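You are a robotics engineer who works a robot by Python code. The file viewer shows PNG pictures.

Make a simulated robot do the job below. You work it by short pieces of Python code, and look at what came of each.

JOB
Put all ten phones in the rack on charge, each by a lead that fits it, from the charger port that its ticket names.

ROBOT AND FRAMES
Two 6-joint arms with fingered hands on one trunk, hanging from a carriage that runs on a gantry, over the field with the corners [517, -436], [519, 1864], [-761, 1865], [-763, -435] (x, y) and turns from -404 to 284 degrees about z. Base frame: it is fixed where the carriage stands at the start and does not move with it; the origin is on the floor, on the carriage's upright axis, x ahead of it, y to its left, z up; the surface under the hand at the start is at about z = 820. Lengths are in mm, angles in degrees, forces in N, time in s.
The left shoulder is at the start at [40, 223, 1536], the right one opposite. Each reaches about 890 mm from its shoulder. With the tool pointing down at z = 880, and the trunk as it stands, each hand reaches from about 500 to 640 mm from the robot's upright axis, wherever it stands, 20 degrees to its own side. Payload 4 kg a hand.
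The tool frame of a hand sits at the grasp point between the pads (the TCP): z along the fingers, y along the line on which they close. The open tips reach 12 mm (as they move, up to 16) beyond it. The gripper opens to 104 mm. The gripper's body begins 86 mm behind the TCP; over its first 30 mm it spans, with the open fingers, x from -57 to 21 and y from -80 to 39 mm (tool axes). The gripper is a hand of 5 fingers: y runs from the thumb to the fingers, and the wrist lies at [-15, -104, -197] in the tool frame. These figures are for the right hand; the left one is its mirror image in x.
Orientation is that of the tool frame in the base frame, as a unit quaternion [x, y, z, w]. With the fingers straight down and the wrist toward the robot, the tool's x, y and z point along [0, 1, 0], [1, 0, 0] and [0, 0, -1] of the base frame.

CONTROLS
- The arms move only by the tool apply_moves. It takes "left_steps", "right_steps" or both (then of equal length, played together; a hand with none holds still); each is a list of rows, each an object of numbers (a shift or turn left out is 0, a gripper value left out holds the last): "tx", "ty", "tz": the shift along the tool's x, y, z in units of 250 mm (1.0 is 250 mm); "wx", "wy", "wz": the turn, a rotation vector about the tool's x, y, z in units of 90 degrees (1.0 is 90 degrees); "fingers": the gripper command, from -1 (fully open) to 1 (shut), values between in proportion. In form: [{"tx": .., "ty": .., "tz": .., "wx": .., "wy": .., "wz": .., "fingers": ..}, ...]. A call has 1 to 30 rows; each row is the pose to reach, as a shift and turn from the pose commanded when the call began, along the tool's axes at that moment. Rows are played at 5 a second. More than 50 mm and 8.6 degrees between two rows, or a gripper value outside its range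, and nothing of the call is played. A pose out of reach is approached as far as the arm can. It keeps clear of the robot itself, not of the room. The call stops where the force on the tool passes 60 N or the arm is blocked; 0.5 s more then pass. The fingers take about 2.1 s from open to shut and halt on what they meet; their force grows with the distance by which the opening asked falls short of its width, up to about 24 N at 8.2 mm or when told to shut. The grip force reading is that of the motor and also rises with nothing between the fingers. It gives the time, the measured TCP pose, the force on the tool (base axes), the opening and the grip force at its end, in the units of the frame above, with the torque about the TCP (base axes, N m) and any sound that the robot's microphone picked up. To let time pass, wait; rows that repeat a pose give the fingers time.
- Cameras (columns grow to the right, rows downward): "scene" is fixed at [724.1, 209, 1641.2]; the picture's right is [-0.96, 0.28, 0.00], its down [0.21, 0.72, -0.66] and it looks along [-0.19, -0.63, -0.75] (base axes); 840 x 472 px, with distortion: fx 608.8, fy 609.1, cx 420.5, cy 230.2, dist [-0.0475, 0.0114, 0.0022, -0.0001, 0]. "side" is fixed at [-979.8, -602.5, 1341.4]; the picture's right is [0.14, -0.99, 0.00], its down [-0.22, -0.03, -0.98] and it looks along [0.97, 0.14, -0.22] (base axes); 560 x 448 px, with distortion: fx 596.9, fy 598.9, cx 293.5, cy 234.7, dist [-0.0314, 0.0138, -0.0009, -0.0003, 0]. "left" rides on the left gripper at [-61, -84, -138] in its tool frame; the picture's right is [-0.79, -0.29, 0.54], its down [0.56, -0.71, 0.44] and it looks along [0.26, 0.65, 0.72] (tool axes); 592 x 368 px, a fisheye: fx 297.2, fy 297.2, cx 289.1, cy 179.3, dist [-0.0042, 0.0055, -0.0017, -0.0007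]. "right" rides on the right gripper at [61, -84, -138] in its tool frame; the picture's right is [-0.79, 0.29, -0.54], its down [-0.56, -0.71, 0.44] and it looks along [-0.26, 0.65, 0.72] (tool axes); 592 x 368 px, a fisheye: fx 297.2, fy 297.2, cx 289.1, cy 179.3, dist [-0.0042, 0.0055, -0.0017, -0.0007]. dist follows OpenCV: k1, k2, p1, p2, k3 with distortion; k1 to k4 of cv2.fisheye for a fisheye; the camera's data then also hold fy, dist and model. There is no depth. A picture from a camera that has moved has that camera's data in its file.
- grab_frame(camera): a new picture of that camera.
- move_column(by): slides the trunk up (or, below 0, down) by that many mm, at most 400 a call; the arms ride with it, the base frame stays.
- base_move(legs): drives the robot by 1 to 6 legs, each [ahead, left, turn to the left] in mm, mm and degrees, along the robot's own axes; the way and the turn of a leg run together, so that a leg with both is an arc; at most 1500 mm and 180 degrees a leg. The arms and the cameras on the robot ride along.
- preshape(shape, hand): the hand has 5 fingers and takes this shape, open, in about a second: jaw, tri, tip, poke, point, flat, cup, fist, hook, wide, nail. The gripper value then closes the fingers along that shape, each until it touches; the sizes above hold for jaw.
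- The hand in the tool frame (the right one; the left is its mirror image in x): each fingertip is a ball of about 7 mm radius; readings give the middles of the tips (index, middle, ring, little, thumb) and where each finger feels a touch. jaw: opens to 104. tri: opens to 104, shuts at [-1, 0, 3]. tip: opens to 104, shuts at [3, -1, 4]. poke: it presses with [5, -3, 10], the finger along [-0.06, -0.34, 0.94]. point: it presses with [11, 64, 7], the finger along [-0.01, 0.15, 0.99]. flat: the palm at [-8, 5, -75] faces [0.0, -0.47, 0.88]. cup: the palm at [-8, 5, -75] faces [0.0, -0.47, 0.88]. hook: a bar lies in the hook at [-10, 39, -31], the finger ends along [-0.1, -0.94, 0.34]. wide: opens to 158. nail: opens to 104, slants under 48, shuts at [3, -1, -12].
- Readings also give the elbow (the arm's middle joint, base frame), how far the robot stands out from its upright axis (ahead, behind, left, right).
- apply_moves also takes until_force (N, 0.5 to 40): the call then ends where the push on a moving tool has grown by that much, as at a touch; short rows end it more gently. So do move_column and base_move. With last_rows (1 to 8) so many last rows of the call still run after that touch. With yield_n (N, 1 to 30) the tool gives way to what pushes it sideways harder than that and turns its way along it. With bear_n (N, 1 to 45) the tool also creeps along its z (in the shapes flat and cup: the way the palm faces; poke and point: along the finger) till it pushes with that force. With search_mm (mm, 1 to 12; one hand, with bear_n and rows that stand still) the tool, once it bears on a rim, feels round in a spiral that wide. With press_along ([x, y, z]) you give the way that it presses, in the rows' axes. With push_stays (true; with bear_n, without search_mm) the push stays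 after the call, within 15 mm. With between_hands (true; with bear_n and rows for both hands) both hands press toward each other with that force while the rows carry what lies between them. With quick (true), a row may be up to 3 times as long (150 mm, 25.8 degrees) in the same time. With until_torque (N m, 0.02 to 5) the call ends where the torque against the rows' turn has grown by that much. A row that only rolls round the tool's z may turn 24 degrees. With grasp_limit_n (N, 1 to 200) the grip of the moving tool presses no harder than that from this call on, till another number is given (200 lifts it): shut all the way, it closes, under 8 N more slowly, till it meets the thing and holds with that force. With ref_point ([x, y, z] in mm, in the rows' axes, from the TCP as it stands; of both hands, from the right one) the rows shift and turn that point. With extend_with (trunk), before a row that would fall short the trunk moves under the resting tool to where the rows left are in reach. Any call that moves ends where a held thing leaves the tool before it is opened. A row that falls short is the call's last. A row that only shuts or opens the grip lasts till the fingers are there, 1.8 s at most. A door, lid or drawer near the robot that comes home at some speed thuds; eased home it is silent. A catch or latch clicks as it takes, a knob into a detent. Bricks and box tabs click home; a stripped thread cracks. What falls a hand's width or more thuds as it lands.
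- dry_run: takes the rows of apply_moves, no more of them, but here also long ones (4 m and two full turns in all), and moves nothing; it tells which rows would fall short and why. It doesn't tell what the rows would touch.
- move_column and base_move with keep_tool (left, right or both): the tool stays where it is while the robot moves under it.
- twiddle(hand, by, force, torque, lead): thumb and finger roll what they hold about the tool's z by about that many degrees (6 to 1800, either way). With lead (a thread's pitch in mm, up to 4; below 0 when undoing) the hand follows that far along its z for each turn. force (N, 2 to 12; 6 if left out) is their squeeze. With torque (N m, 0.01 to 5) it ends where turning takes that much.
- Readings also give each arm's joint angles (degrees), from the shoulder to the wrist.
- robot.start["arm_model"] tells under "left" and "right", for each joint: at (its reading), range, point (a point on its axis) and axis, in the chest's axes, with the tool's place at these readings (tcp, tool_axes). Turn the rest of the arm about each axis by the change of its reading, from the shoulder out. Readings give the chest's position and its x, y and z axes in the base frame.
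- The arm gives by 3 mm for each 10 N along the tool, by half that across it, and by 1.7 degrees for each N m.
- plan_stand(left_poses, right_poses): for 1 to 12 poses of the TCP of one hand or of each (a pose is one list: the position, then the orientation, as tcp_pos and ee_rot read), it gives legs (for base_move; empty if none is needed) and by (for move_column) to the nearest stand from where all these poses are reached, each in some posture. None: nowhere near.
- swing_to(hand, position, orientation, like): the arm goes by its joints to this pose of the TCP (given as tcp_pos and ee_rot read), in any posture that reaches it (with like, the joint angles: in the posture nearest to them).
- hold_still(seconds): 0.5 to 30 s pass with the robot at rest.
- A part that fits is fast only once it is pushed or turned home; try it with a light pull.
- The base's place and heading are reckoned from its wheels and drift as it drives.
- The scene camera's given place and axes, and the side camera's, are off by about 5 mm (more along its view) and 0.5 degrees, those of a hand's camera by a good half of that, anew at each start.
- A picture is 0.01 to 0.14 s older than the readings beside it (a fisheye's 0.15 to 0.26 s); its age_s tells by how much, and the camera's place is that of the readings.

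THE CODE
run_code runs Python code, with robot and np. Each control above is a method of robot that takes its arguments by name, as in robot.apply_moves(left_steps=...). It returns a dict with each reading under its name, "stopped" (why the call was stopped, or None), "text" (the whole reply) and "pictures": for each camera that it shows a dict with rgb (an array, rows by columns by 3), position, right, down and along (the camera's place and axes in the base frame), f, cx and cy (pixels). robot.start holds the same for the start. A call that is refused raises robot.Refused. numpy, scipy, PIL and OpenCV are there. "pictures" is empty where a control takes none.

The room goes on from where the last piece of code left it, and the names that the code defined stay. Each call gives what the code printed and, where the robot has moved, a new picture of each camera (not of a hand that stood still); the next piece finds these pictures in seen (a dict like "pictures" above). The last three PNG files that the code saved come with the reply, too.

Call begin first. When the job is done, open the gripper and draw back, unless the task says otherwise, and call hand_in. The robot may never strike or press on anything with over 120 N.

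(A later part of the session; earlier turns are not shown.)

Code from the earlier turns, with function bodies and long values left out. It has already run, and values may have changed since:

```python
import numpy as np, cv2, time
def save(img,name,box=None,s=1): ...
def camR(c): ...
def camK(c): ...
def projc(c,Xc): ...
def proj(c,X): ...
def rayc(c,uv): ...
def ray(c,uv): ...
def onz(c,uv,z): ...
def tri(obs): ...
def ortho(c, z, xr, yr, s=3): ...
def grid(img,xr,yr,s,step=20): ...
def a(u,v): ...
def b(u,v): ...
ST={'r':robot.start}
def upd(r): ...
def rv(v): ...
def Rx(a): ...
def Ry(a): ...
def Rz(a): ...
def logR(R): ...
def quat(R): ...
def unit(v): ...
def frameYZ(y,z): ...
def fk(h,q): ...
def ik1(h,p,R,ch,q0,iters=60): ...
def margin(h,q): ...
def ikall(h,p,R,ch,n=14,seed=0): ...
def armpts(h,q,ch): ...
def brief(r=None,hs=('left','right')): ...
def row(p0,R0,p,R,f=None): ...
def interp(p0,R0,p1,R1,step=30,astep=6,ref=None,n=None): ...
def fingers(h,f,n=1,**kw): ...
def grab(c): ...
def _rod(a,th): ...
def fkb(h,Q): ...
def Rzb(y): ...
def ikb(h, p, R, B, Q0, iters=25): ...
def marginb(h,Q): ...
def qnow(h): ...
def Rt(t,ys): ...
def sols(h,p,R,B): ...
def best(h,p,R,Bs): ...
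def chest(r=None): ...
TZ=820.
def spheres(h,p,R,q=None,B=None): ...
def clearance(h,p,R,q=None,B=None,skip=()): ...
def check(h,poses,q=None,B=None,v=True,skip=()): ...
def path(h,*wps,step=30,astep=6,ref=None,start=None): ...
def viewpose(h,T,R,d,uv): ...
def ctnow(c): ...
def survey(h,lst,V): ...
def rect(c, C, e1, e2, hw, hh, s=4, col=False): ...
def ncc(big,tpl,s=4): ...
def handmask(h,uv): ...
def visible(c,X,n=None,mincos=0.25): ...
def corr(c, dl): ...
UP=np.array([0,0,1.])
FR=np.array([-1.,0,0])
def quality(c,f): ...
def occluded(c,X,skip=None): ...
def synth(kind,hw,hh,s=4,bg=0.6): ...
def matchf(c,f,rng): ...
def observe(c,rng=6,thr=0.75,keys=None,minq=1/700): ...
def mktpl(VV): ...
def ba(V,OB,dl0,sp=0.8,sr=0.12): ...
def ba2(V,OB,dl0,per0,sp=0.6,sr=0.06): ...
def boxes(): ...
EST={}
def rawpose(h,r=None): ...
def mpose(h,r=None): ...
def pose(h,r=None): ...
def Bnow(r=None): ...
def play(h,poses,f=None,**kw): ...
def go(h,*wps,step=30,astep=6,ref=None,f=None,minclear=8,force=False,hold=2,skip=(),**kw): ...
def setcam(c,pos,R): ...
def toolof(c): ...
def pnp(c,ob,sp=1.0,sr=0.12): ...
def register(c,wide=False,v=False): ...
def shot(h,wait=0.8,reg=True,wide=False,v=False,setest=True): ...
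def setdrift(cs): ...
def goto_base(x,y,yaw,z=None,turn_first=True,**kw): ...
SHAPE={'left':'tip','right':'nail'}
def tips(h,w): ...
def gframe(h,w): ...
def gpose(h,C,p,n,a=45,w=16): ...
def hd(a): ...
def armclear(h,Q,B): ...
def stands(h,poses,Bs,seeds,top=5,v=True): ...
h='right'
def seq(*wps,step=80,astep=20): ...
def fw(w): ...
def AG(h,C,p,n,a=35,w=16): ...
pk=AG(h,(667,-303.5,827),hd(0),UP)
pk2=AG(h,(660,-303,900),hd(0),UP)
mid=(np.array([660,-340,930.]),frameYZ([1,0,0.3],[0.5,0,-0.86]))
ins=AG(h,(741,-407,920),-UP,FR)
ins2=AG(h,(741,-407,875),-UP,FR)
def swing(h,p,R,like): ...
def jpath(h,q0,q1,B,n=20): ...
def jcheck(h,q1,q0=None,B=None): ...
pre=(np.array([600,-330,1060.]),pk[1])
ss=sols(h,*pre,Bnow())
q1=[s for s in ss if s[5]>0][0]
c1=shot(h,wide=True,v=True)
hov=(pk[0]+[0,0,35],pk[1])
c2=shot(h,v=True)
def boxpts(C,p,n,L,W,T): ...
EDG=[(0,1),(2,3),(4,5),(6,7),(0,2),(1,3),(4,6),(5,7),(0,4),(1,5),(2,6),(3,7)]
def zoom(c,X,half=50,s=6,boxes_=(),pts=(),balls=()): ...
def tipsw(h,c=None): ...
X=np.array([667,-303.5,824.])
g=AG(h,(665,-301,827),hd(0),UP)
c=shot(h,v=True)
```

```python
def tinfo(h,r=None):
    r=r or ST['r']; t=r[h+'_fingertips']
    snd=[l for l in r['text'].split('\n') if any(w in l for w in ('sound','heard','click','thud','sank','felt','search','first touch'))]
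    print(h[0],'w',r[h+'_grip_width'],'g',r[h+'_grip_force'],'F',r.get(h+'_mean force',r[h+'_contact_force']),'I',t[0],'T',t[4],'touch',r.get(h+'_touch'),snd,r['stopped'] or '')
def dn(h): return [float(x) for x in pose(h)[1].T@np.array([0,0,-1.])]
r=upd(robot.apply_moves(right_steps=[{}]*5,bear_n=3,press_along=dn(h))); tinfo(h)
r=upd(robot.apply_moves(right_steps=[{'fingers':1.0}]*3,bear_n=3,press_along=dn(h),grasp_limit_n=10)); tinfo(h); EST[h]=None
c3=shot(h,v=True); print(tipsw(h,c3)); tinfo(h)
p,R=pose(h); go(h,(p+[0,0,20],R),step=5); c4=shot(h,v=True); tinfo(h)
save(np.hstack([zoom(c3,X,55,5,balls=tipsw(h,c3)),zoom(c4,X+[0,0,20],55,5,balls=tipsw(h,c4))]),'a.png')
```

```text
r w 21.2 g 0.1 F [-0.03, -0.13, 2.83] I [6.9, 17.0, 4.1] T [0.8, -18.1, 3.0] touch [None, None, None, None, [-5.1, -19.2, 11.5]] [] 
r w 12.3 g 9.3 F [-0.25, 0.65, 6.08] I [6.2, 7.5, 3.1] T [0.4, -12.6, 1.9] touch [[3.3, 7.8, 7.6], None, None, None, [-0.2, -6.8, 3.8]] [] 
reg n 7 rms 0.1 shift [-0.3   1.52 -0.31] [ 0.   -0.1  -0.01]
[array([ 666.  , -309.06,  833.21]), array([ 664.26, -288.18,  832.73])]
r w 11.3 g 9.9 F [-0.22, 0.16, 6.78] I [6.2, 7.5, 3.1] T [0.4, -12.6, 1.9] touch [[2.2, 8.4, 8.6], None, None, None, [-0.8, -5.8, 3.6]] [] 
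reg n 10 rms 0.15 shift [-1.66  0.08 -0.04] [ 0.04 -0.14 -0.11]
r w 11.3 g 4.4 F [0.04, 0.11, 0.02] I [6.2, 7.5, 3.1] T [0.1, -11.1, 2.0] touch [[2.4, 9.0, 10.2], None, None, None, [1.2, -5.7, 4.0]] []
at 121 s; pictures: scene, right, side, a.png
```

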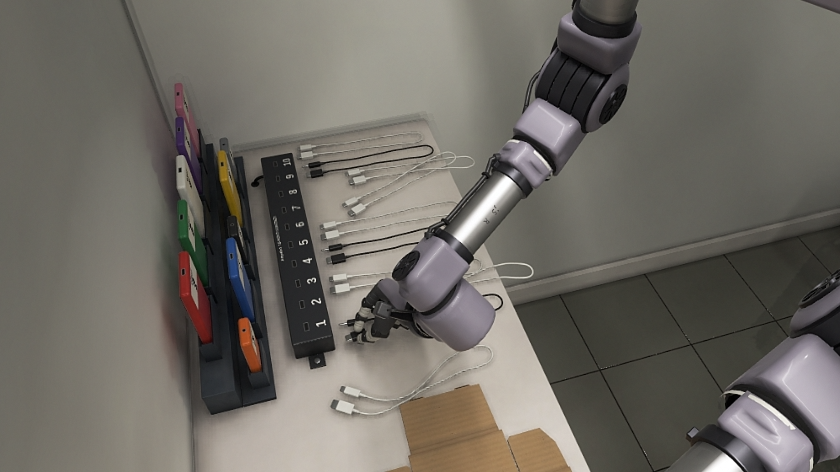

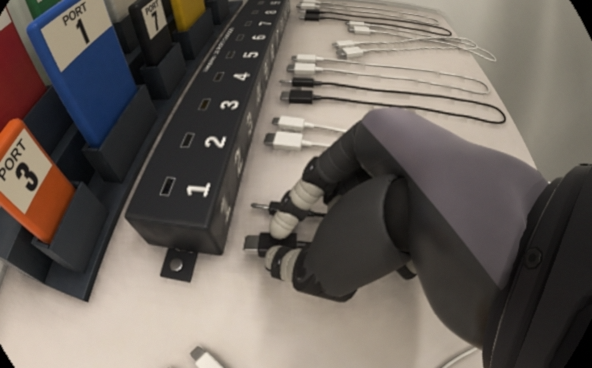

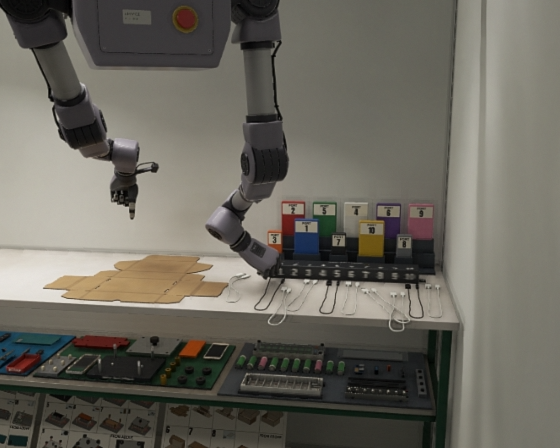

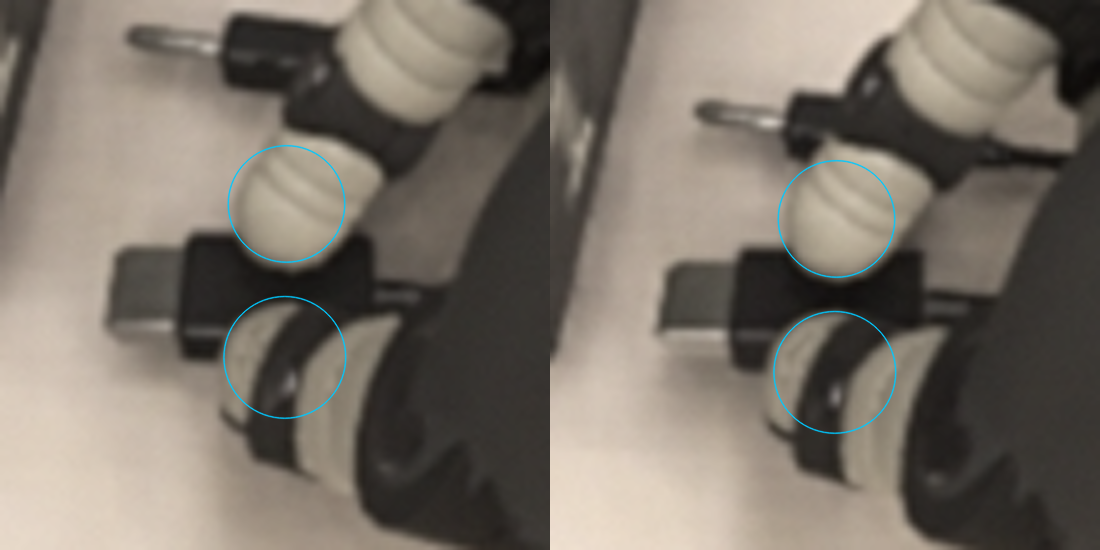

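```python
p,R=pose(h); go(h,(p+[0,0,-20],R),step=3,until_force=2,minclear=0); fingers(h,fw(22),2); p,R=pose(h)
go(h,(p+[-20,0,90],R))
def shape(h,s,w):
    upd(robot.preshape(shape=s,hand=h)); SHAPE[h]=s; return fingers(h,fw(w),2)
shape(h,'nail',22); tinfo(h)
for a_ in (35,20,0):
    g=gpose(h,(672,-262,829),hd(0),UP,a_,16)
    go(h,(g[0]+[0,0,40],g[1])); go(h,(g[0]+[0,0,10],g[1]),minclear=0); c=shot(h)
    r=go(h,(g[0]+[0,0,-5],g[1]),step=1.5,until_force=3,minclear=-3); EST[h]=None
    r=upd(robot.apply_moves(right_steps=[{}]*5,bear_n=4,press_along=dn(h))); c=shot(h); tinfo(h); print(a_,tipsw(h,c),c['n'])
    if a_==35: c5=c
    p,R=pose(h); go(h,(p+[0,0,40],R))
save(np.hstack([zoom(c5,np.mean(tipsw(h,c5),0),55,5,balls=tipsw(h,c5)),zoom(c,np.mean(tipsw(h,c),0),55,5,balls=tipsw(h,c))]),'a.png')
```

```text
STOPPED stopped in row 8 (right hand): the force on the tool changed by as much as was asked; the commanded pose now lies on the row's line, as far along as the tool got
r w 22.7 g 0.0 F [-0.06, -0.09, 0.03] I [7.2, 17.1, -11.8] T [-0.2, -19.8, -13.0] touch None [] 
Traceback (most recent call last):
  File "code26", line 10, in <module>
    r=go(h,(g[0]+[0,0,-5],g[1]),step=1.5,until_force=3,minclear=-3); EST[h]=None
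RuntimeError: path refused {'n': 10, 'bad': None, 'margin': 23, 'jump': 1, 'clear': (-3.8, 'table', 16, 9), 'q': array([  6.,   0.,   0.,  52., 131.,  68., -12.])}
at 132 s; pictures: scene, right, side
```

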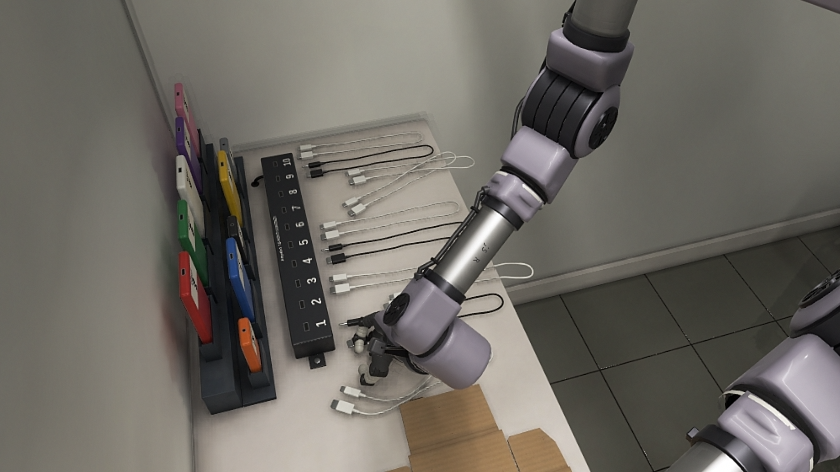

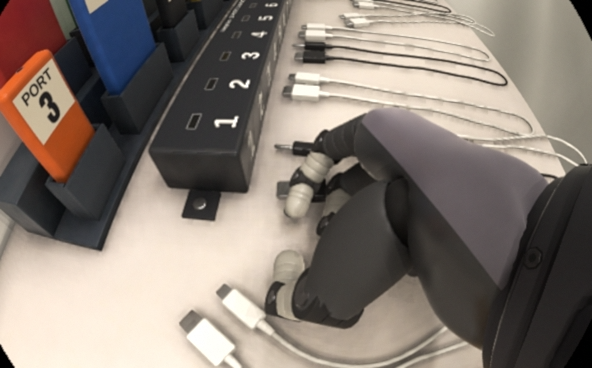

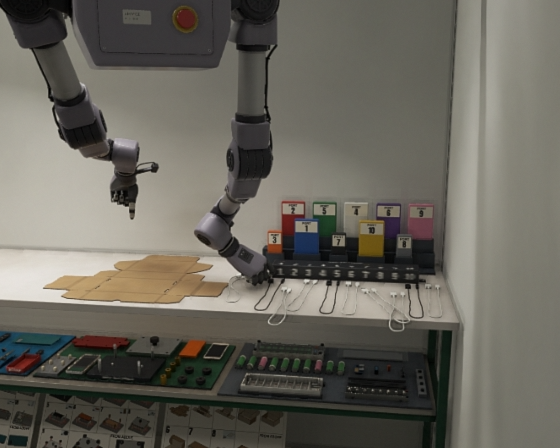

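```python
cs={}
for a_ in (35,25,12,0):
    g=gpose(h,(672,-262,829),hd(0),UP,a_,16)
    if a_!=35: go(h,(g[0]+[0,0,35],g[1])); go(h,(g[0]+[0,0,10],g[1]),minclear=0); c=shot(h)
    r=go(h,(g[0]+[0,0,-5],g[1]),step=1.5,until_force=3,minclear=-5); EST[h]=None
    r=upd(robot.apply_moves(right_steps=[{}]*5,bear_n=4,press_along=dn(h))); c=shot(h); tinfo(h); print(a_,tipsw(h,c),c['n'])
    cs[a_]=(c,tipsw(h,c))
    p,R=pose(h); go(h,(p+[0,0,35],R))
save(np.hstack([zoom(cs[k][0],np.mean(cs[k][1],0),65,4,balls=cs[k][1]) for k in (35,0)]),'a.png')
```

```text
STOPPED stopped in row 7 (right hand): the force on the tool changed by as much as was asked; the commanded pose now lies on the row's line, as far along as the tool got
r w 21.7 g 0.1 F [-0.75, 0.73, 3.76] I [7.9, 16.1, -10.4] T [1.4, -18.8, -13.0] touch [[5.0, 30.2, -8.7], None, None, None, None] [] 
35 [array([ 672.29, -280.06,  831.77]), array([ 672.44, -244.52,  833.62])] 5
STOPPED stopped in row 6 (right hand): the force on the tool changed by as much as was asked; the commanded pose now lies on the row's line, as far along as the tool got
r w 22.4 g 0.1 F [-0.81, 0.1, 3.52] I [7.3, 17.1, -11.8] T [1.4, -18.8, -13.0] touch [[6.4, 30.3, -9.0], None, None, None, None] [] 
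25 [array([ 671.04, -280.95,  831.92]), array([ 672.74, -244.61,  832.9 ])] 5
STOPPED stopped in row 7 (right hand): the force on the tool changed by as much as was asked; the commanded pose now lies on the row's line, as far along as the tool got
r w 21.5 g 0.1 F [-0.85, 0.53, 3.9] I [7.3, 17.1, -11.8] T [1.4, -18.8, -13.0] touch [[8.3, 29.4, -8.5], None, None, None, None] [] 
12 [array([ 671.94, -279.63,  831.46]), array([ 673.85, -243.28,  831.86])] 3
STOPPED stopped in row 8 (right hand): the force on the tool changed by as much as was asked; the commanded pose now lies on the row's line, as far along as the tool got
r w 22.0 g 0.1 F [0.53, 0.79, 3.67] I [6.9, 17.3, -11.9] T [1.4, -18.8, -13.0] touch [[8.7, 29.4, -9.3], None, None, None, None] [] 
0 [array([ 671.22, -280.07,  831.44]), array([ 673.55, -243.61,  831.71])] 4
at 160 s; pictures: scene, right, side, a.png
```

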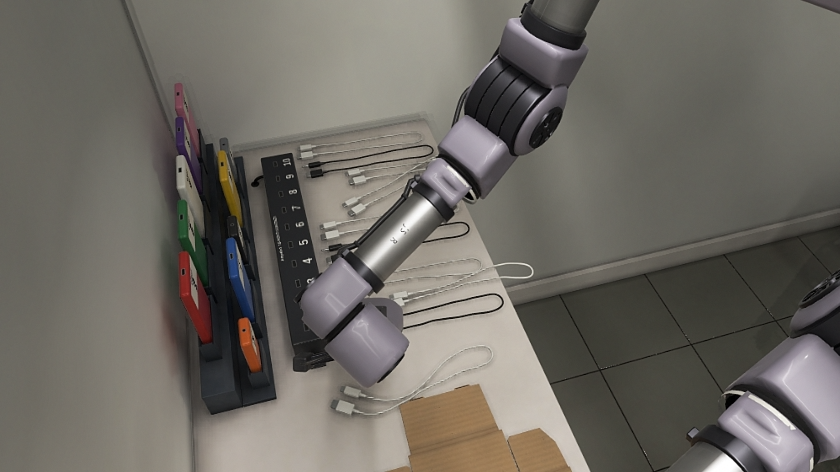

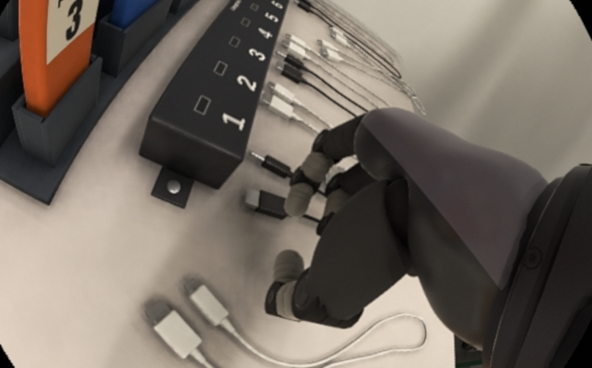

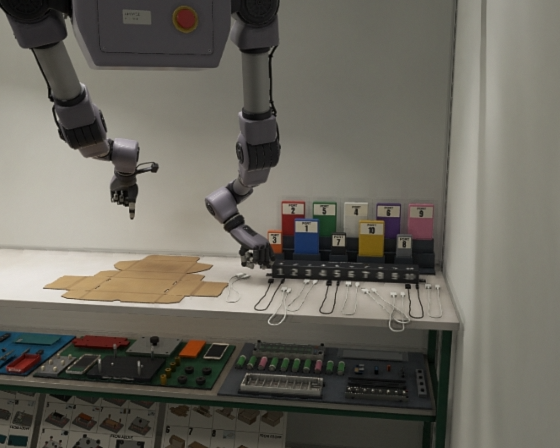

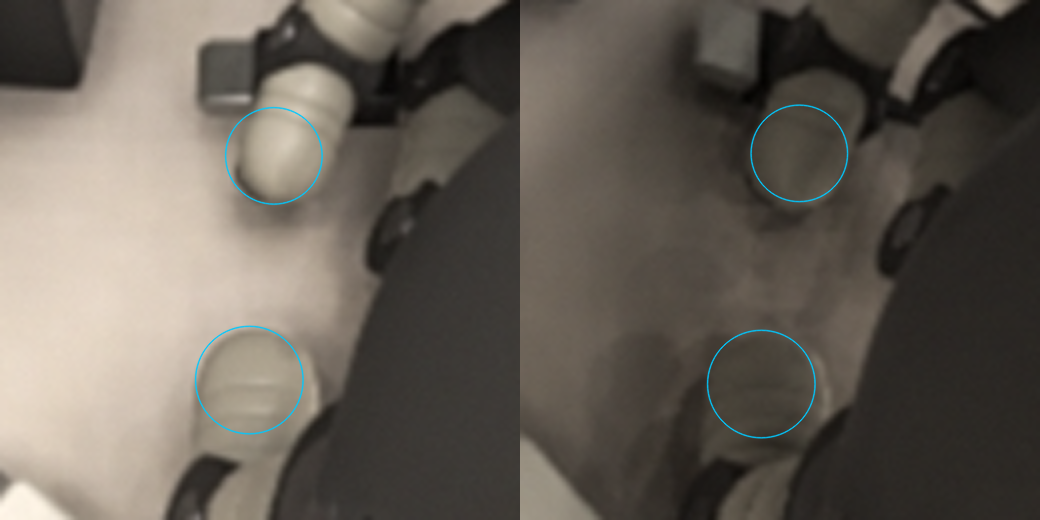

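```python
import io,contextlib
def quiet(fn,*a,**k):
    with contextlib.redirect_stdout(io.StringIO()): return fn(*a,**k)
cs={}
for a_ in (0,20,35):
    g=gpose(h,(625,-250,829),hd(0),UP,a_,16)
    go(h,(g[0]+[0,0,35],g[1])); go(h,(g[0]+[0,0,10],g[1]),minclear=0); c=shot(h)
    r=quiet(go,h,(g[0]+[0,0,-6],g[1]),step=1.5,until_force=3,minclear=-6); EST[h]=None
    r=upd(robot.apply_moves(right_steps=[{}]*5,bear_n=4,press_along=dn(h))); c=shot(h); tinfo(h); print(a_,tipsw(h,c),c['n'])
    cs[a_]=(c,tipsw(h,c))
    p,R=pose(h); go(h,(p+[0,0,35],R))
save(np.hstack([zoom(cs[k][0],np.mean(cs[k][1],0),65,4,balls=cs[k][1]) for k in (35,0)]),'a.png')
```

```text
r w 23.0 g 0.2 F [-0.17, -0.5, 3.26] I [7.2, 18.4, -12.1] T [-0.2, -18.7, -12.9] touch [None, None, None, None, [3.7, -15.0, -5.1]] [] 
0 [array([ 625.79, -270.49,  828.36]), array([ 626.76, -232.67,  828.11])] 0
r w 22.9 g 0.1 F [-0.39, 0.39, 3.57] I [7.2, 18.4, -12.1] T [0.0, -19.5, -12.6] touch [None, None, None, None, [-3.8, -13.4, -6.2]] [] 
20 [array([ 623.31, -269.06,  828.52]), array([ 624.57, -230.5 ,  828.37])] 5
r w 23.1 g 0.1 F [0.02, 0.03, 3.88] I [7.2, 18.4, -12.1] T [1.0, -19.7, -13.2] touch [None, None, [-33.5, 25.3, -28.8], [-51.3, 17.1, -40.4], None] [] 
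35 [array([ 623.95, -269.56,  829.47]), array([ 625.7, -231. ,  830.7])] 4
at 183 s; pictures: scene, right, side, a.png
```

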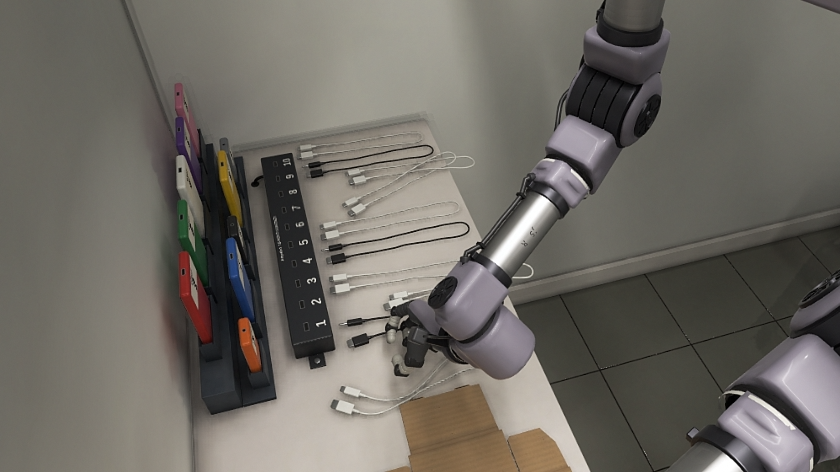

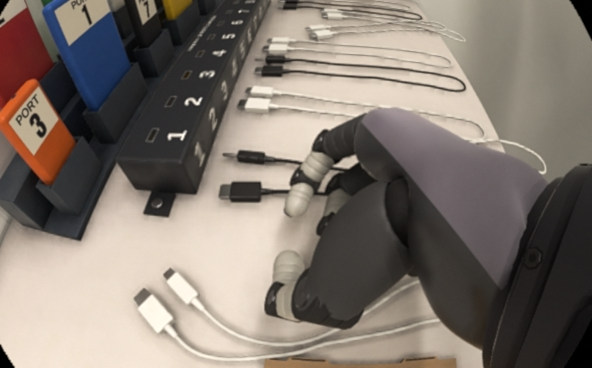

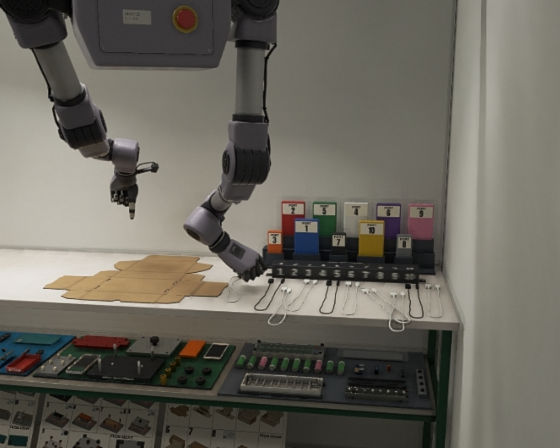

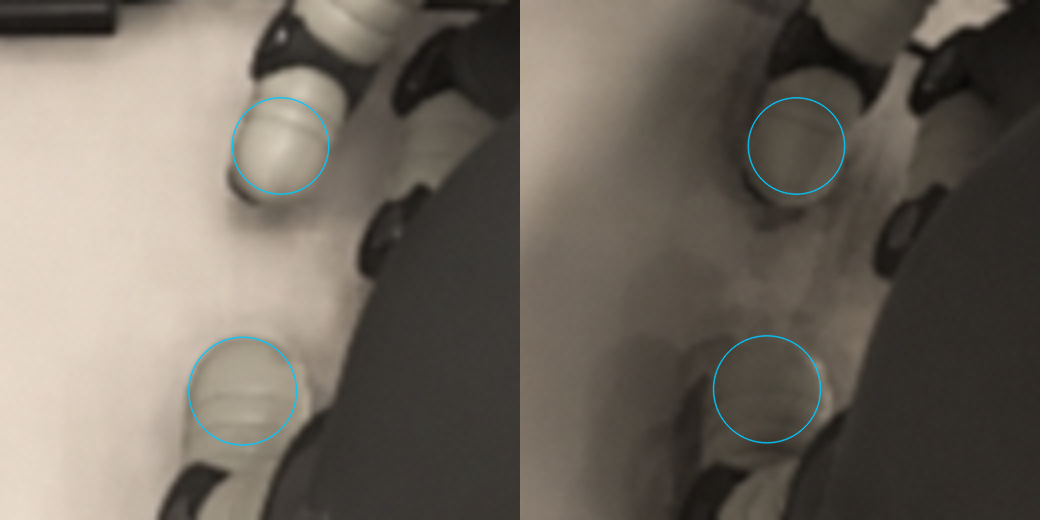

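```python
lib9 = r'''
PL={'A':dict(L=22.,W=15.6,T=7.6,l=9.5,w=12.,t=4.5),'C':dict(L=22.,W=11.,T=6.5,l=7.,w=8.3,t=2.6),'O':dict(L=22.,W=8.,T=8.,l=13.,w=3.3,t=3.3)}
def plugpts(kind,C,p,n):
    d=PL[kind]; p=unit(p); n=unit(np.array(n,float)-p*(p@np.array(n,float))); s=np.cross(n,p); C=np.array(C,float)
    if kind=='O':
        an=np.linspace(0,2*np.pi,16,endpoint=False); ring=np.outer(np.cos(an),n)+np.outer(np.sin(an),s)
        return [np.vstack([C+x*p+ring*r for x in xs]) for xs,r in (((-d['L']/2,d['L']/2),d['W']/2),((d['L']/2,d['L']/2+d['l']),d['w']/2))]
    def rb(C,L,W,T,r):
        return np.vstack([boxpts(C,p,n,L-2*r*a,W-2*r*b,T-2*r*c) for a,b,c in ((0,1,1),(1,0,1),(1,1,0),(.42,.42,.42))])
    return [rb(C,d['L'],d['W'],d['T'],1.0),rb(C+p*(d['L']+d['l'])/2,d['l'],d['w'],d['t'],0.5)]
from scipy.spatial import ConvexHull
from scipy.ndimage import map_coordinates
from scipy.optimize import minimize
def outline(c,kind,C,p,n,ds=1.0):
    H=[]
    for P_ in plugpts(kind,C,p,n):
        uv=proj(c,P_); H.append(ConvexHull(uv))
    out=[];nr=[];part=[]
    for k,hh in enumerate(H):
        Vv=hh.points[hh.vertices]; E_=np.roll(Vv,-1,0)-Vv; Ls=np.linalg.norm(E_,axis=1); cum=np.concatenate([[0],np.cumsum(Ls)])
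        N=90 if k==0 else 50; t=(np.arange(N)+.5)/N*cum[-1]; i=np.searchsorted(cum,t)-1
        pts=Vv[i]+E_[i]*((t-cum[i])/Ls[i])[:,None]; nn=np.stack([E_[i,1],-E_[i,0]],1)/Ls[i,None]
        o=H[1-k]; keep=(pts@o.equations[:,:2].T+o.equations[:,2]).max(1)>0 if k==1 else np.ones(N,bool)
        out.append(pts[keep]); nr.append(nn[keep]); part.append(np.full(keep.sum(),k))
    return np.vstack(out),np.vstack(nr),np.concatenate(part)
def grads(c,sig):
    key='g%s'%sig
    if key not in c:
        g=np.log(cv2.cvtColor(c['rgb'],cv2.COLOR_RGB2GRAY).astype(np.float32)+25)
        g=cv2.GaussianBlur(g,(0,0),sig); c[key]=(cv2.Sobel(g,cv2.CV_32F,1,0,ksize=1)/2,cv2.Sobel(g,cv2.CV_32F,0,1,ksize=1)/2)
    return c[key]
def escore(c,kind,C,p,n,sig=0.6,white=None,occ=None):
    pts,nr,part=outline(c,kind,C,p,n); gx,gy=grads(c,sig); yx=pts[:,::-1].T
    g=map_coordinates(gx,yx,order=1)*nr[:,0]+map_coordinates(gy,yx,order=1)*nr[:,1]
    v=np.abs(g) if white is None else np.where(part==0,np.maximum(-g if white else g,0),np.abs(g))
    v=np.sqrt(v+0.004)-np.sqrt(0.004)
    if occ is not None: v=v*~occ(pts)
    return v.sum()/140
def fitflat(cs,kind,x,y,hdg,white,z=None,rng=3,zfree=False):
    z=TZ+PL[kind]['T']/2 if z is None else z
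    def f(v,sig): return -sum(escore(c,kind,(v[0],v[1],z+(v[3] if zfree else 0)),hd(v[2])+(UP*np.tan(np.radians(v[4])) if zfree else 0),UP,sig,white) for c in cs)/len(cs)
    G=[(x+dx,y+dy,hdg+da)+((0,0) if zfree else ()) for dx in np.arange(-rng,rng+.1,1.5) for dy in np.arange(-rng,rng+.1,1.5) for da in (-6,0,6)]
    v=np.array(min(G,key=lambda v:f(v,1.2)),float); st=np.array([1,1,3,1.5,4])[:len(v)]
    for sig in (1.2,0.6):
        s=minimize(f,v,args=(sig,),method='Nelder-Mead',options=dict(initial_simplex=np.vstack([v,v+np.diag(st)]),xatol=0.05,fatol=1e-4)); v=s.x; st=st/2
    return v,-s.fun
def zoom(c,X,half=50,s=6,plugs=(),pts=(),balls=(),gain=1.0,gamma=1.0):
    u,v=np.round(proj(c,X)).astype(int); im=cv2.copyMakeBorder(c['rgb'],600,600,600,600,cv2.BORDER_CONSTANT)[v-half+600:v+half+600,u-half+600:u+half+600]
    if gamma!=1 or gain!=1: im=np.clip(255*gain*(im/255.)**gamma,0,255).astype(np.uint8)
    im=cv2.resize(im,None,fx=s,fy=s,interpolation=cv2.INTER_CUBIC); T2=lambda q:tuple(np.round(((q-[u-half,v-half]+.5)*s-.5)*16).astype(int).tolist()); T=lambda P_:T2(proj(c,P_))
    for pl in plugs:
        for q in outline(c,*pl)[0]: cv2.circle(im,T2(q),14,(255,0,0),-1,cv2.LINE_AA,4)
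    for P_ in pts: cv2.circle(im,T(P_),36,(0,255,0),-1,cv2.LINE_AA,4)
    for P_ in balls: cv2.circle(im,T(P_),int(16*s*7*c['f']/np.linalg.norm(P_-c['position'])),(0,200,255),1,cv2.LINE_AA,4)
    return im
'''
open('lib9.py','w').write(lib9); exec(lib9)
g=gpose(h,(640,-295,870),hd(0),UP,22,16); go(h,g); c=shot(h,v=True)
v,sc=fitflat([c],'A',667,-297,0,False,rng=9); print(v,sc)
v2,sc=fitflat([c],'O',667,-329,0,False,rng=6); print(v2,sc)
save(zoom(c,(665,-310,824),55,6,[('A',(v[0],v[1],823.8),hd(v[2]),UP),('O',(v2[0],v2[1],824),hd(v2[2]),UP)]),'a.png')
```

```text
reg n 8 rms 0.1 shift [-0.3   0.05 -1.  ] [ 0.01 -0.04 -0.07]
[ 665.63 -301.06    4.4 ] 0.3382960837469238
[ 666.92 -335.56    2.14] 0.27296100188701444
at 185 s; pictures: scene, right, side, a.png
```

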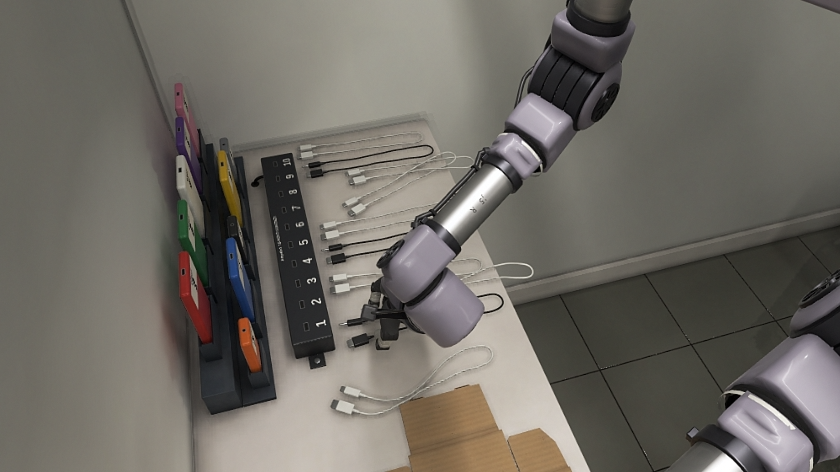

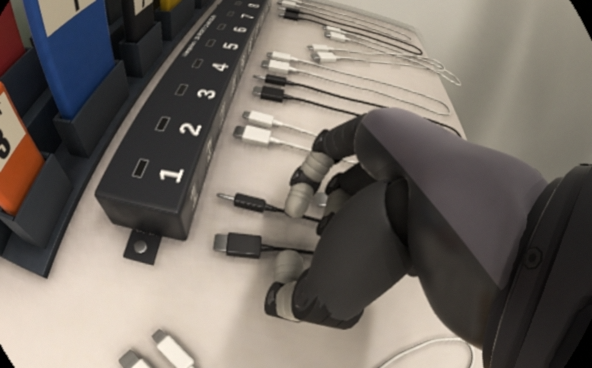

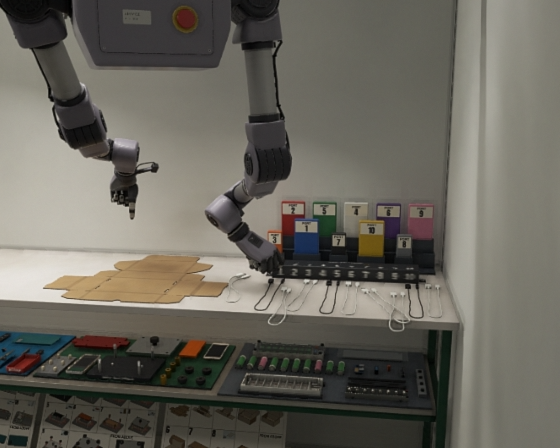

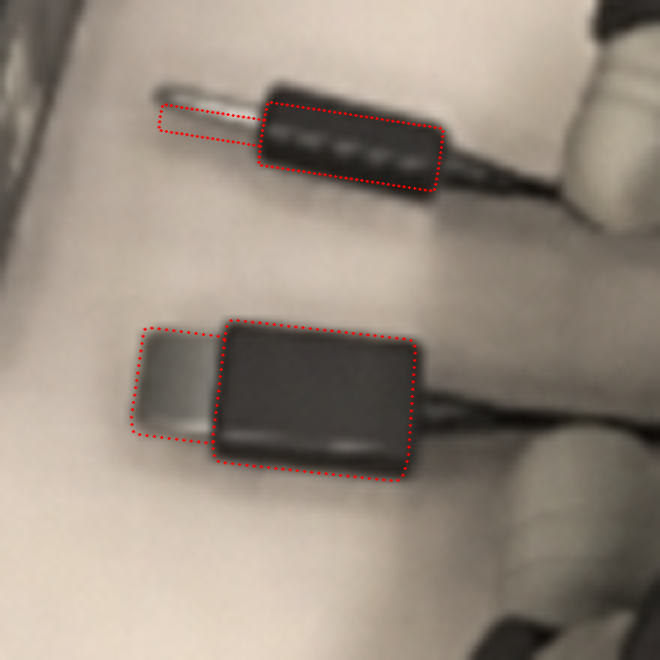

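```python
PL['A'].update(W=16.,T=8.)
def plugpts(kind,C,p,n):
    d=PL[kind]; p=unit(p); n=unit(np.array(n,float)-p*(p@np.array(n,float))); s=np.cross(n,p); C=np.array(C,float)
    def rb(C,L,W,T,r):
        return np.vstack([boxpts(C,p,n,L-2*r*a,W-2*r*b,T-2*r*c) for a,b,c in ((0,1,1),(1,0,1),(1,1,0),(.42,.42,.42))])
    return [rb(C,d['L'],d['W'],d['T'],1.0),rb(C+p*(d['L']+d['l'])/2,d['l'],d['w'],d['t'],1.6 if kind=='O' else 0.7)]
C=np.array([v[0],v[1],828.3])-2*hd(v[2])+[0,2,0]
g=gpose(h,C,hd(v[2]),UP,20,16)
go(h,(g[0]+[0,0,25],g[1])); go(h,(g[0]+[0,0,12],g[1]),minclear=0); c=shot(h); print(pose(h)[0]-g[0])
go(h,(g[0]+[0,0,11],g[1]),minclear=0)
r=quiet(go,h,(g[0]+[0,0,-5],g[1]),step=1.5,until_force=2.5,minclear=-6); EST[h]=None
r=upd(robot.apply_moves(right_steps=[{}]*5,bear_n=3,press_along=dn(h))); c2=shot(h); tinfo(h); t2=tipsw(h,c2); print(t2)
r=upd(robot.apply_moves(right_steps=[{'fingers':1.0}]*3,bear_n=3,press_along=dn(h),grasp_limit_n=5)); tinfo(h); EST[h]=None
c3=shot(h); t3=tipsw(h,c3); print(t3)
p,R=pose(h); go(h,(p+[0,0,24],R),step=6,minclear=-6); c4=shot(h); tinfo(h); t4=tipsw(h,c4)
save(np.hstack([zoom(cc,np.mean(t,0),45,5,balls=t) for cc,t in ((c2,t2),(c3,t3),(c4,t4))]),'a.png')
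```

```text
[ 0.26 -1.27 12.11]
r w 22.5 g 0.0 F [-0.54, -0.05, 2.96] I [6.9, 16.5, -12.2] T [1.0, -19.7, -13.2] touch [[6.8, 33.4, -9.5], None, None, None, None] [] 
[array([ 664.91, -316.51,  832.77]), array([ 664.02, -279.83,  833.38])]
r w 11.1 g 4.9 F [-0.62, 0.24, 2.95] I [8.0, 9.9, -12.3] T [0.3, -15.2, -14.2] touch [[1.9, 6.1, -5.2], None, None, None, [-0.2, -9.9, -8.2]] [] 
[array([ 667.21, -309.57,  833.76]), array([ 662.23, -283.22,  833.89])]
r w 9.5 g 3.1 F [-0.14, 0.06, -0.17] I [8.0, 9.9, -12.3] T [1.0, -14.4, -13.0] touch [[1.5, 6.1, -4.5], None, None, None, [-2.3, -10.0, -5.8]] []
at 196 s; pictures: scene, right, side, a.png
```

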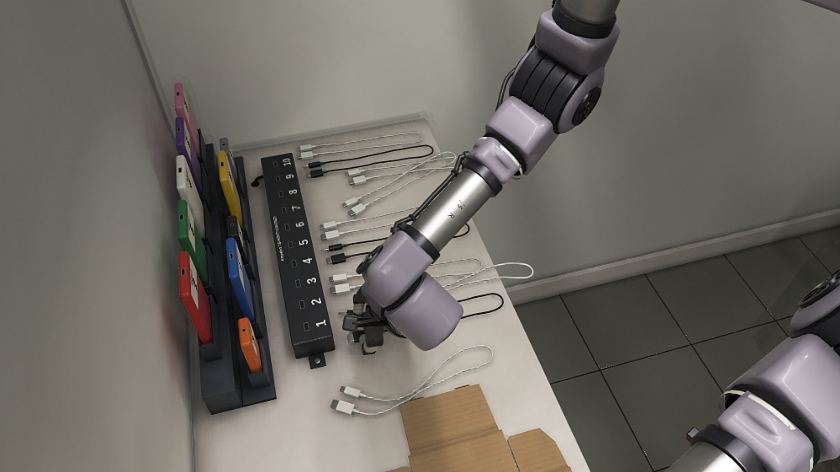

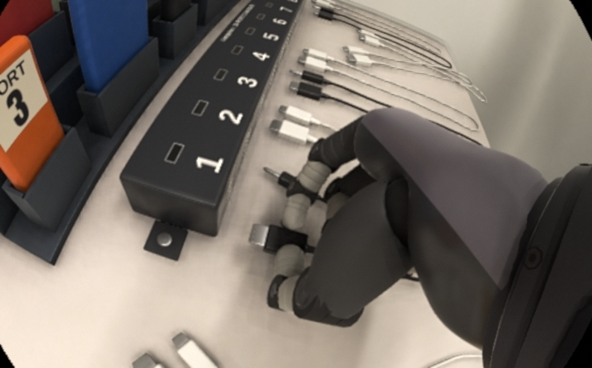

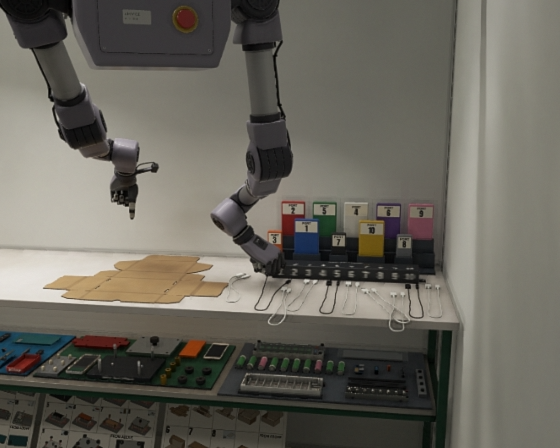

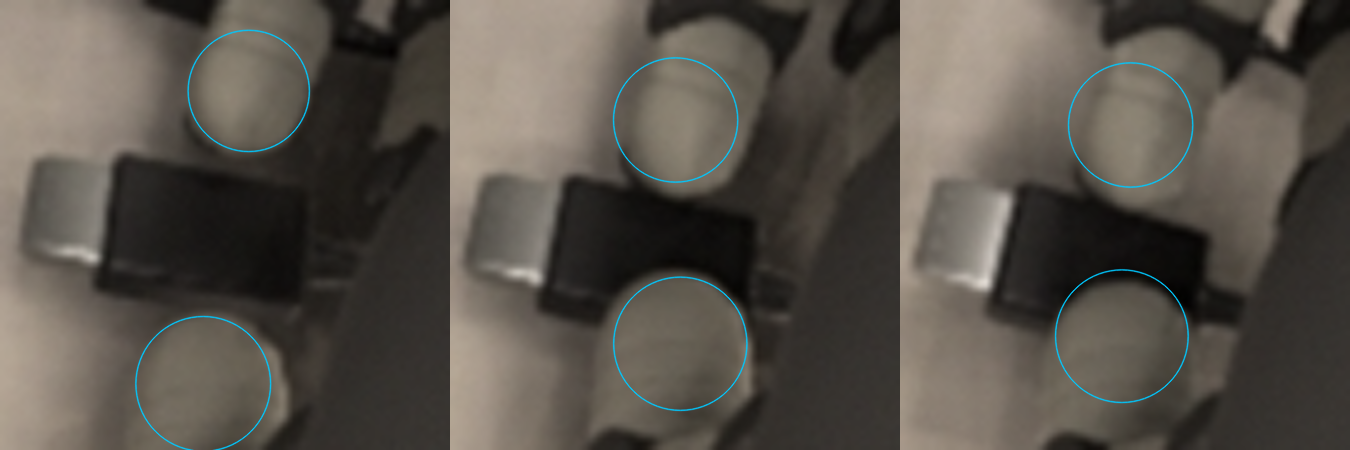

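```python
p,R=pose(h); go(h,(p+[-8,35,-8],R),step=8,minclear=0)
p,R=pose(h); quiet(go,h,(p+[0,0,-22],R),step=2,until_force=1.5,minclear=-6); tinfo(h); fingers(h,fw(22),2); EST[h]=None
p,R=pose(h); go(h,(p+[0,0,20],R),(p+[-22,0,42],R),minclear=-6); c=shot(h,v=True)
v,sc=fitflat([c],'A',657,-266,8,False,rng=9); print(v,sc)
save(zoom(c,(655,-270,824),60,5,[('A',(v[0],v[1],824),hd(v[2]),UP)]),'a.png')
```

```text
r w 10.1 g 3.0 F [0.2, -0.3, 0.1] I [6.6, 10.1, -11.1] T [0.1, -14.5, -13.8] touch [[3.8, 5.8, -5.4], None, None, None, [1.1, -10.0, -6.2]] [] stopped in row 9 (right hand): the force on the tool changed by as much as was asked; the commanded pose now lies on the row's line, as far along as the tool got
reg n 7 rms 0.07 shift [ 0.39  1.64 -0.34] [ 0.03 -0.1  -0.  ]
[ 657.41 -261.47    1.61] 0.3375655796931178
at 204 s; pictures: scene, right, side, a.png
```

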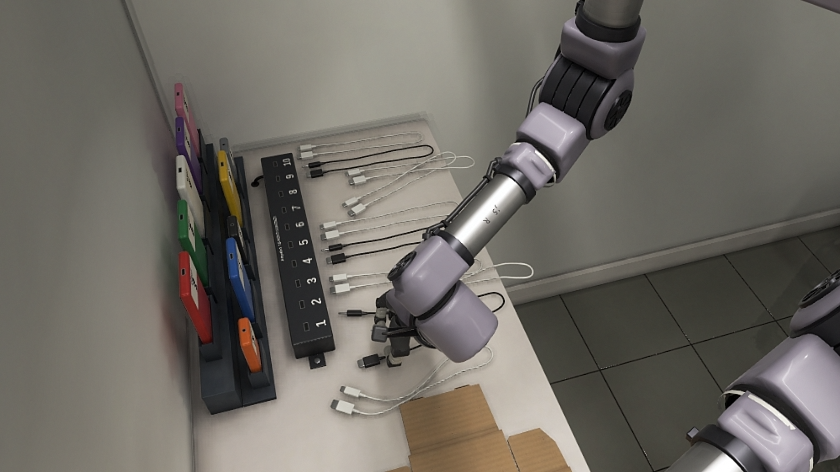

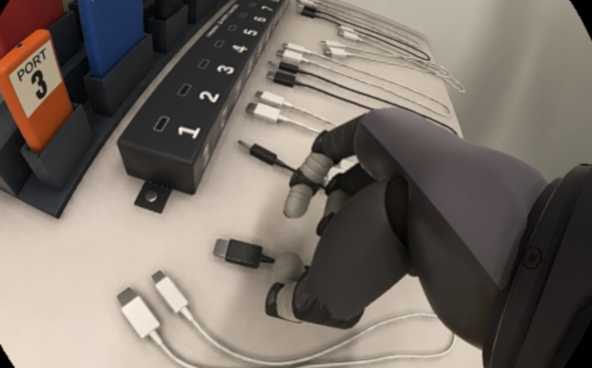

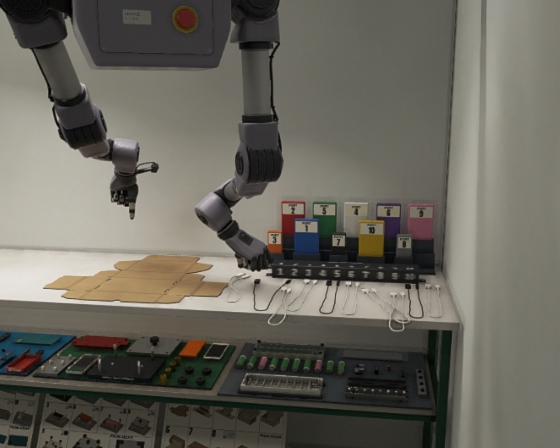

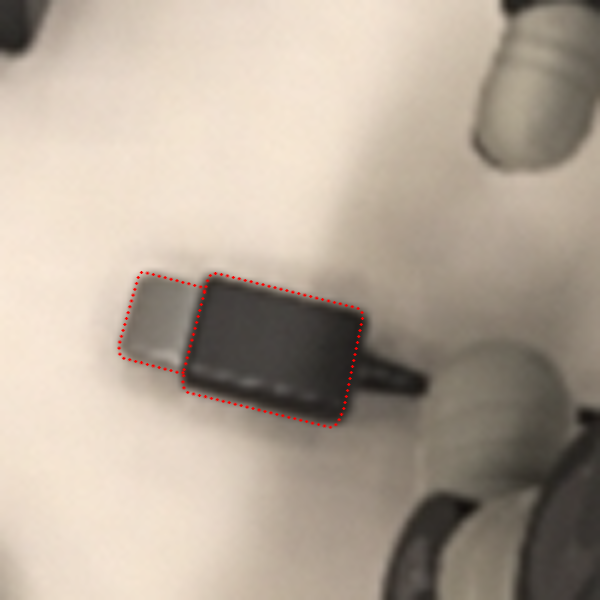

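```python
def touchdown(h,g,bear=3):
    go(h,(g[0]+[0,0,22],g[1]),minclear=-2); go(h,(g[0]+[0,0,12],g[1]),minclear=-2); c=shot(h)
    go(h,(g[0]+[0,0,11],g[1]),minclear=-2)
    r=quiet(go,h,(g[0]+[0,0,-5],g[1]),step=1.5,until_force=2.5,minclear=-8); EST[h]=None
    r=upd(robot.apply_moves(**{h+'_steps':[{}]*5},bear_n=bear,press_along=dn(h))); c2=shot(h); tinfo(h); c2['tips']=tipsw(h,c2); print(c2['tips'],c2['n'])
    return c2
def tshot(h,**k):
    c=shot(h,**k); c['tips']=tipsw(h,c); tinfo(h); return c
def strip(cs,name='a.png',half=45,s=5,**k): save(np.hstack([zoom(c,np.mean(c['tips'],0),half,s,**k) for c in cs]),name)
C=np.array([v[0],v[1],828.3])-2*hd(v[2])
g=gpose(h,C,hd(v[2]),UP,20,16)
c2=touchdown(h,g,4)
r=upd(robot.apply_moves(right_steps=[{'fingers':1.0}]*3,bear_n=4,press_along=dn(h),grasp_limit_n=5)); EST[h]=None
c3=tshot(h); print(c3['tips'])
p,R=pose(h); go(h,(p+[0,0,24],R),step=6,minclear=-6); c4=tshot(h)
fingers(h,1.0,3,grasp_limit_n=12); c5=tshot(h)
fingers(h,1.0,3,grasp_limit_n=24); c6=tshot(h)
strip([c3,c4,c5,c6],half=40,s=4)
```

```text
r w 23.1 g 0.0 F [-1.37, 0.34, 4.5] I [7.3, 17.0, -11.4] T [1.2, -18.0, -13.1] touch [None, None, None, None, [-3.9, -12.1, -6.6]] [] 
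[array([ 656.39, -279.43,  827.5 ]), array([ 656.57, -243.88,  828.68])] 4
r w 12.7 g 4.4 F [0.28, 0.37, 2.87] I [6.0, 10.7, -11.7] T [0.6, -15.3, -14.0] touch [[5.0, 6.1, -10.6], None, None, None, [0.3, -8.8, -10.5]] [] 
[array([ 656.58, -273.16,  827.25]), array([ 655.57, -246.57,  828.78])]
r w 12.1 g 2.8 F [0.05, 0.03, -0.28] I [6.0, 10.7, -11.7] T [0.7, -15.4, -12.9] touch [[5.1, 5.8, -10.8], None, None, None, [1.9, -10.1, -12.1]] [] 
r w 11.0 g 5.7 F [-0.08, 0.02, -0.09] I [7.1, 11.3, -11.5] T [0.9, -15.1, -12.9] touch [[5.2, 8.3, -10.5], None, None, None, [1.7, -8.9, -11.1]] [] 
r w 10.4 g 10.5 F [-0.13, -0.15, -0.28] I [7.1, 11.3, -11.5] T [0.4, -13.8, -13.5] touch [[3.8, 7.2, -8.4], None, None, None, [3.0, -10.0, -10.1]] []
at 218 s; pictures: scene, right, side, a.png
```

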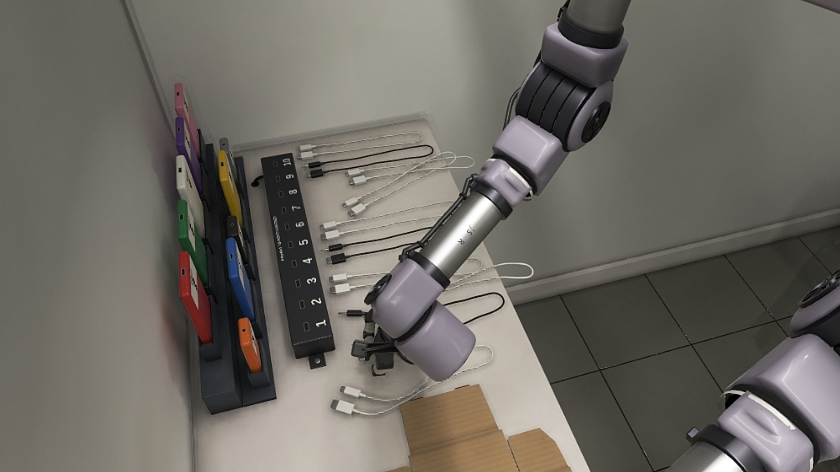

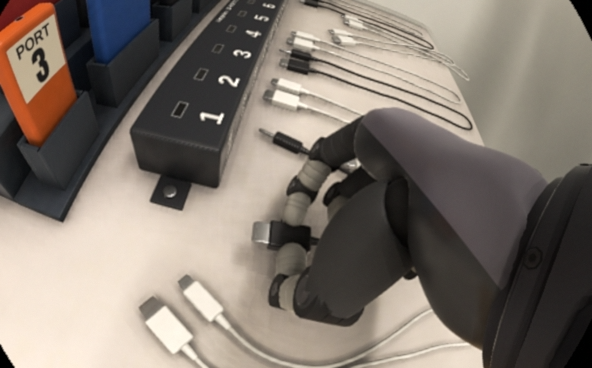

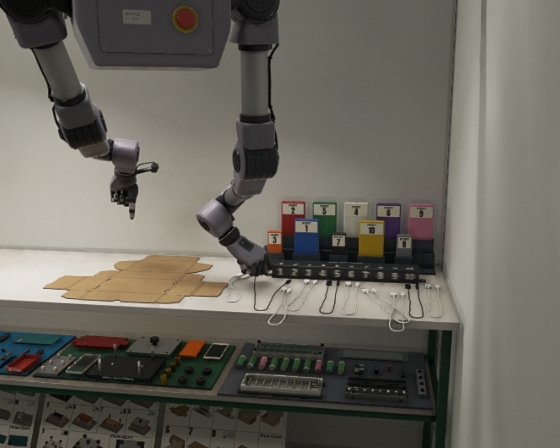

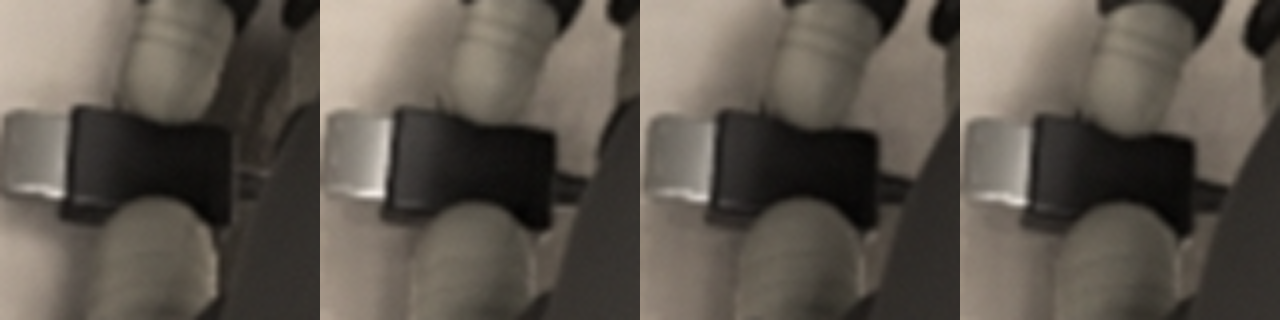

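```python
fingers(h,1.0,5,grasp_limit_n=200); c7=tshot(h)
ins=gpose(h,(690,-330,930),-UP,FR,20,16)
p,R=pose(h); up=(np.array([640,-290,910.]),R)
mid=(np.array([640,-310,930.]),frameYZ([1,0,0.3],[0.45,0,-0.86]))
check(h,path(h,up,mid,ins))
print(clearance(h,*gpose(h,(741,-407,875),-UP,FR,20,16)))
go(h,up); c8=tshot(h)
go(h,mid); c9=tshot(h)
strip([c7,c8,c9],half=40,s=4)
```

```text
r w 10.4 g 10.4 F [0.21, -0.11, -0.08] I [7.1, 11.3, -11.5] T [0.4, -13.8, -13.5] touch [[4.5, 6.6, -8.8], None, None, None, [2.7, -9.8, -9.2]] [] 
{'n': 35, 'bad': None, 'margin': 15, 'jump': 14, 'clear': (54.0, 'table', 4, 34), 'q': array([-21.,  14.,   0.,  60.,  -7.,  45., -50.])}
(-1.0, 'table', 4)
r w 10.1 g 10.4 F [0.17, -0.13, -0.12] I [7.1, 11.3, -11.5] T [0.7, -15.5, -12.8] touch [[3.4, 6.8, -8.9], None, None, None, [3.4, -10.2, -10.2]] [] 
r w 10.1 g 11.0 F [0.16, -0.06, 0.05] I [7.1, 11.3, -11.5] T [0.7, -15.5, -12.8] touch [[4.2, 6.6, -9.2], None, None, None, [2.9, -8.6, -10.7]] []
at 227 s; pictures: scene, right, side, a.png
```

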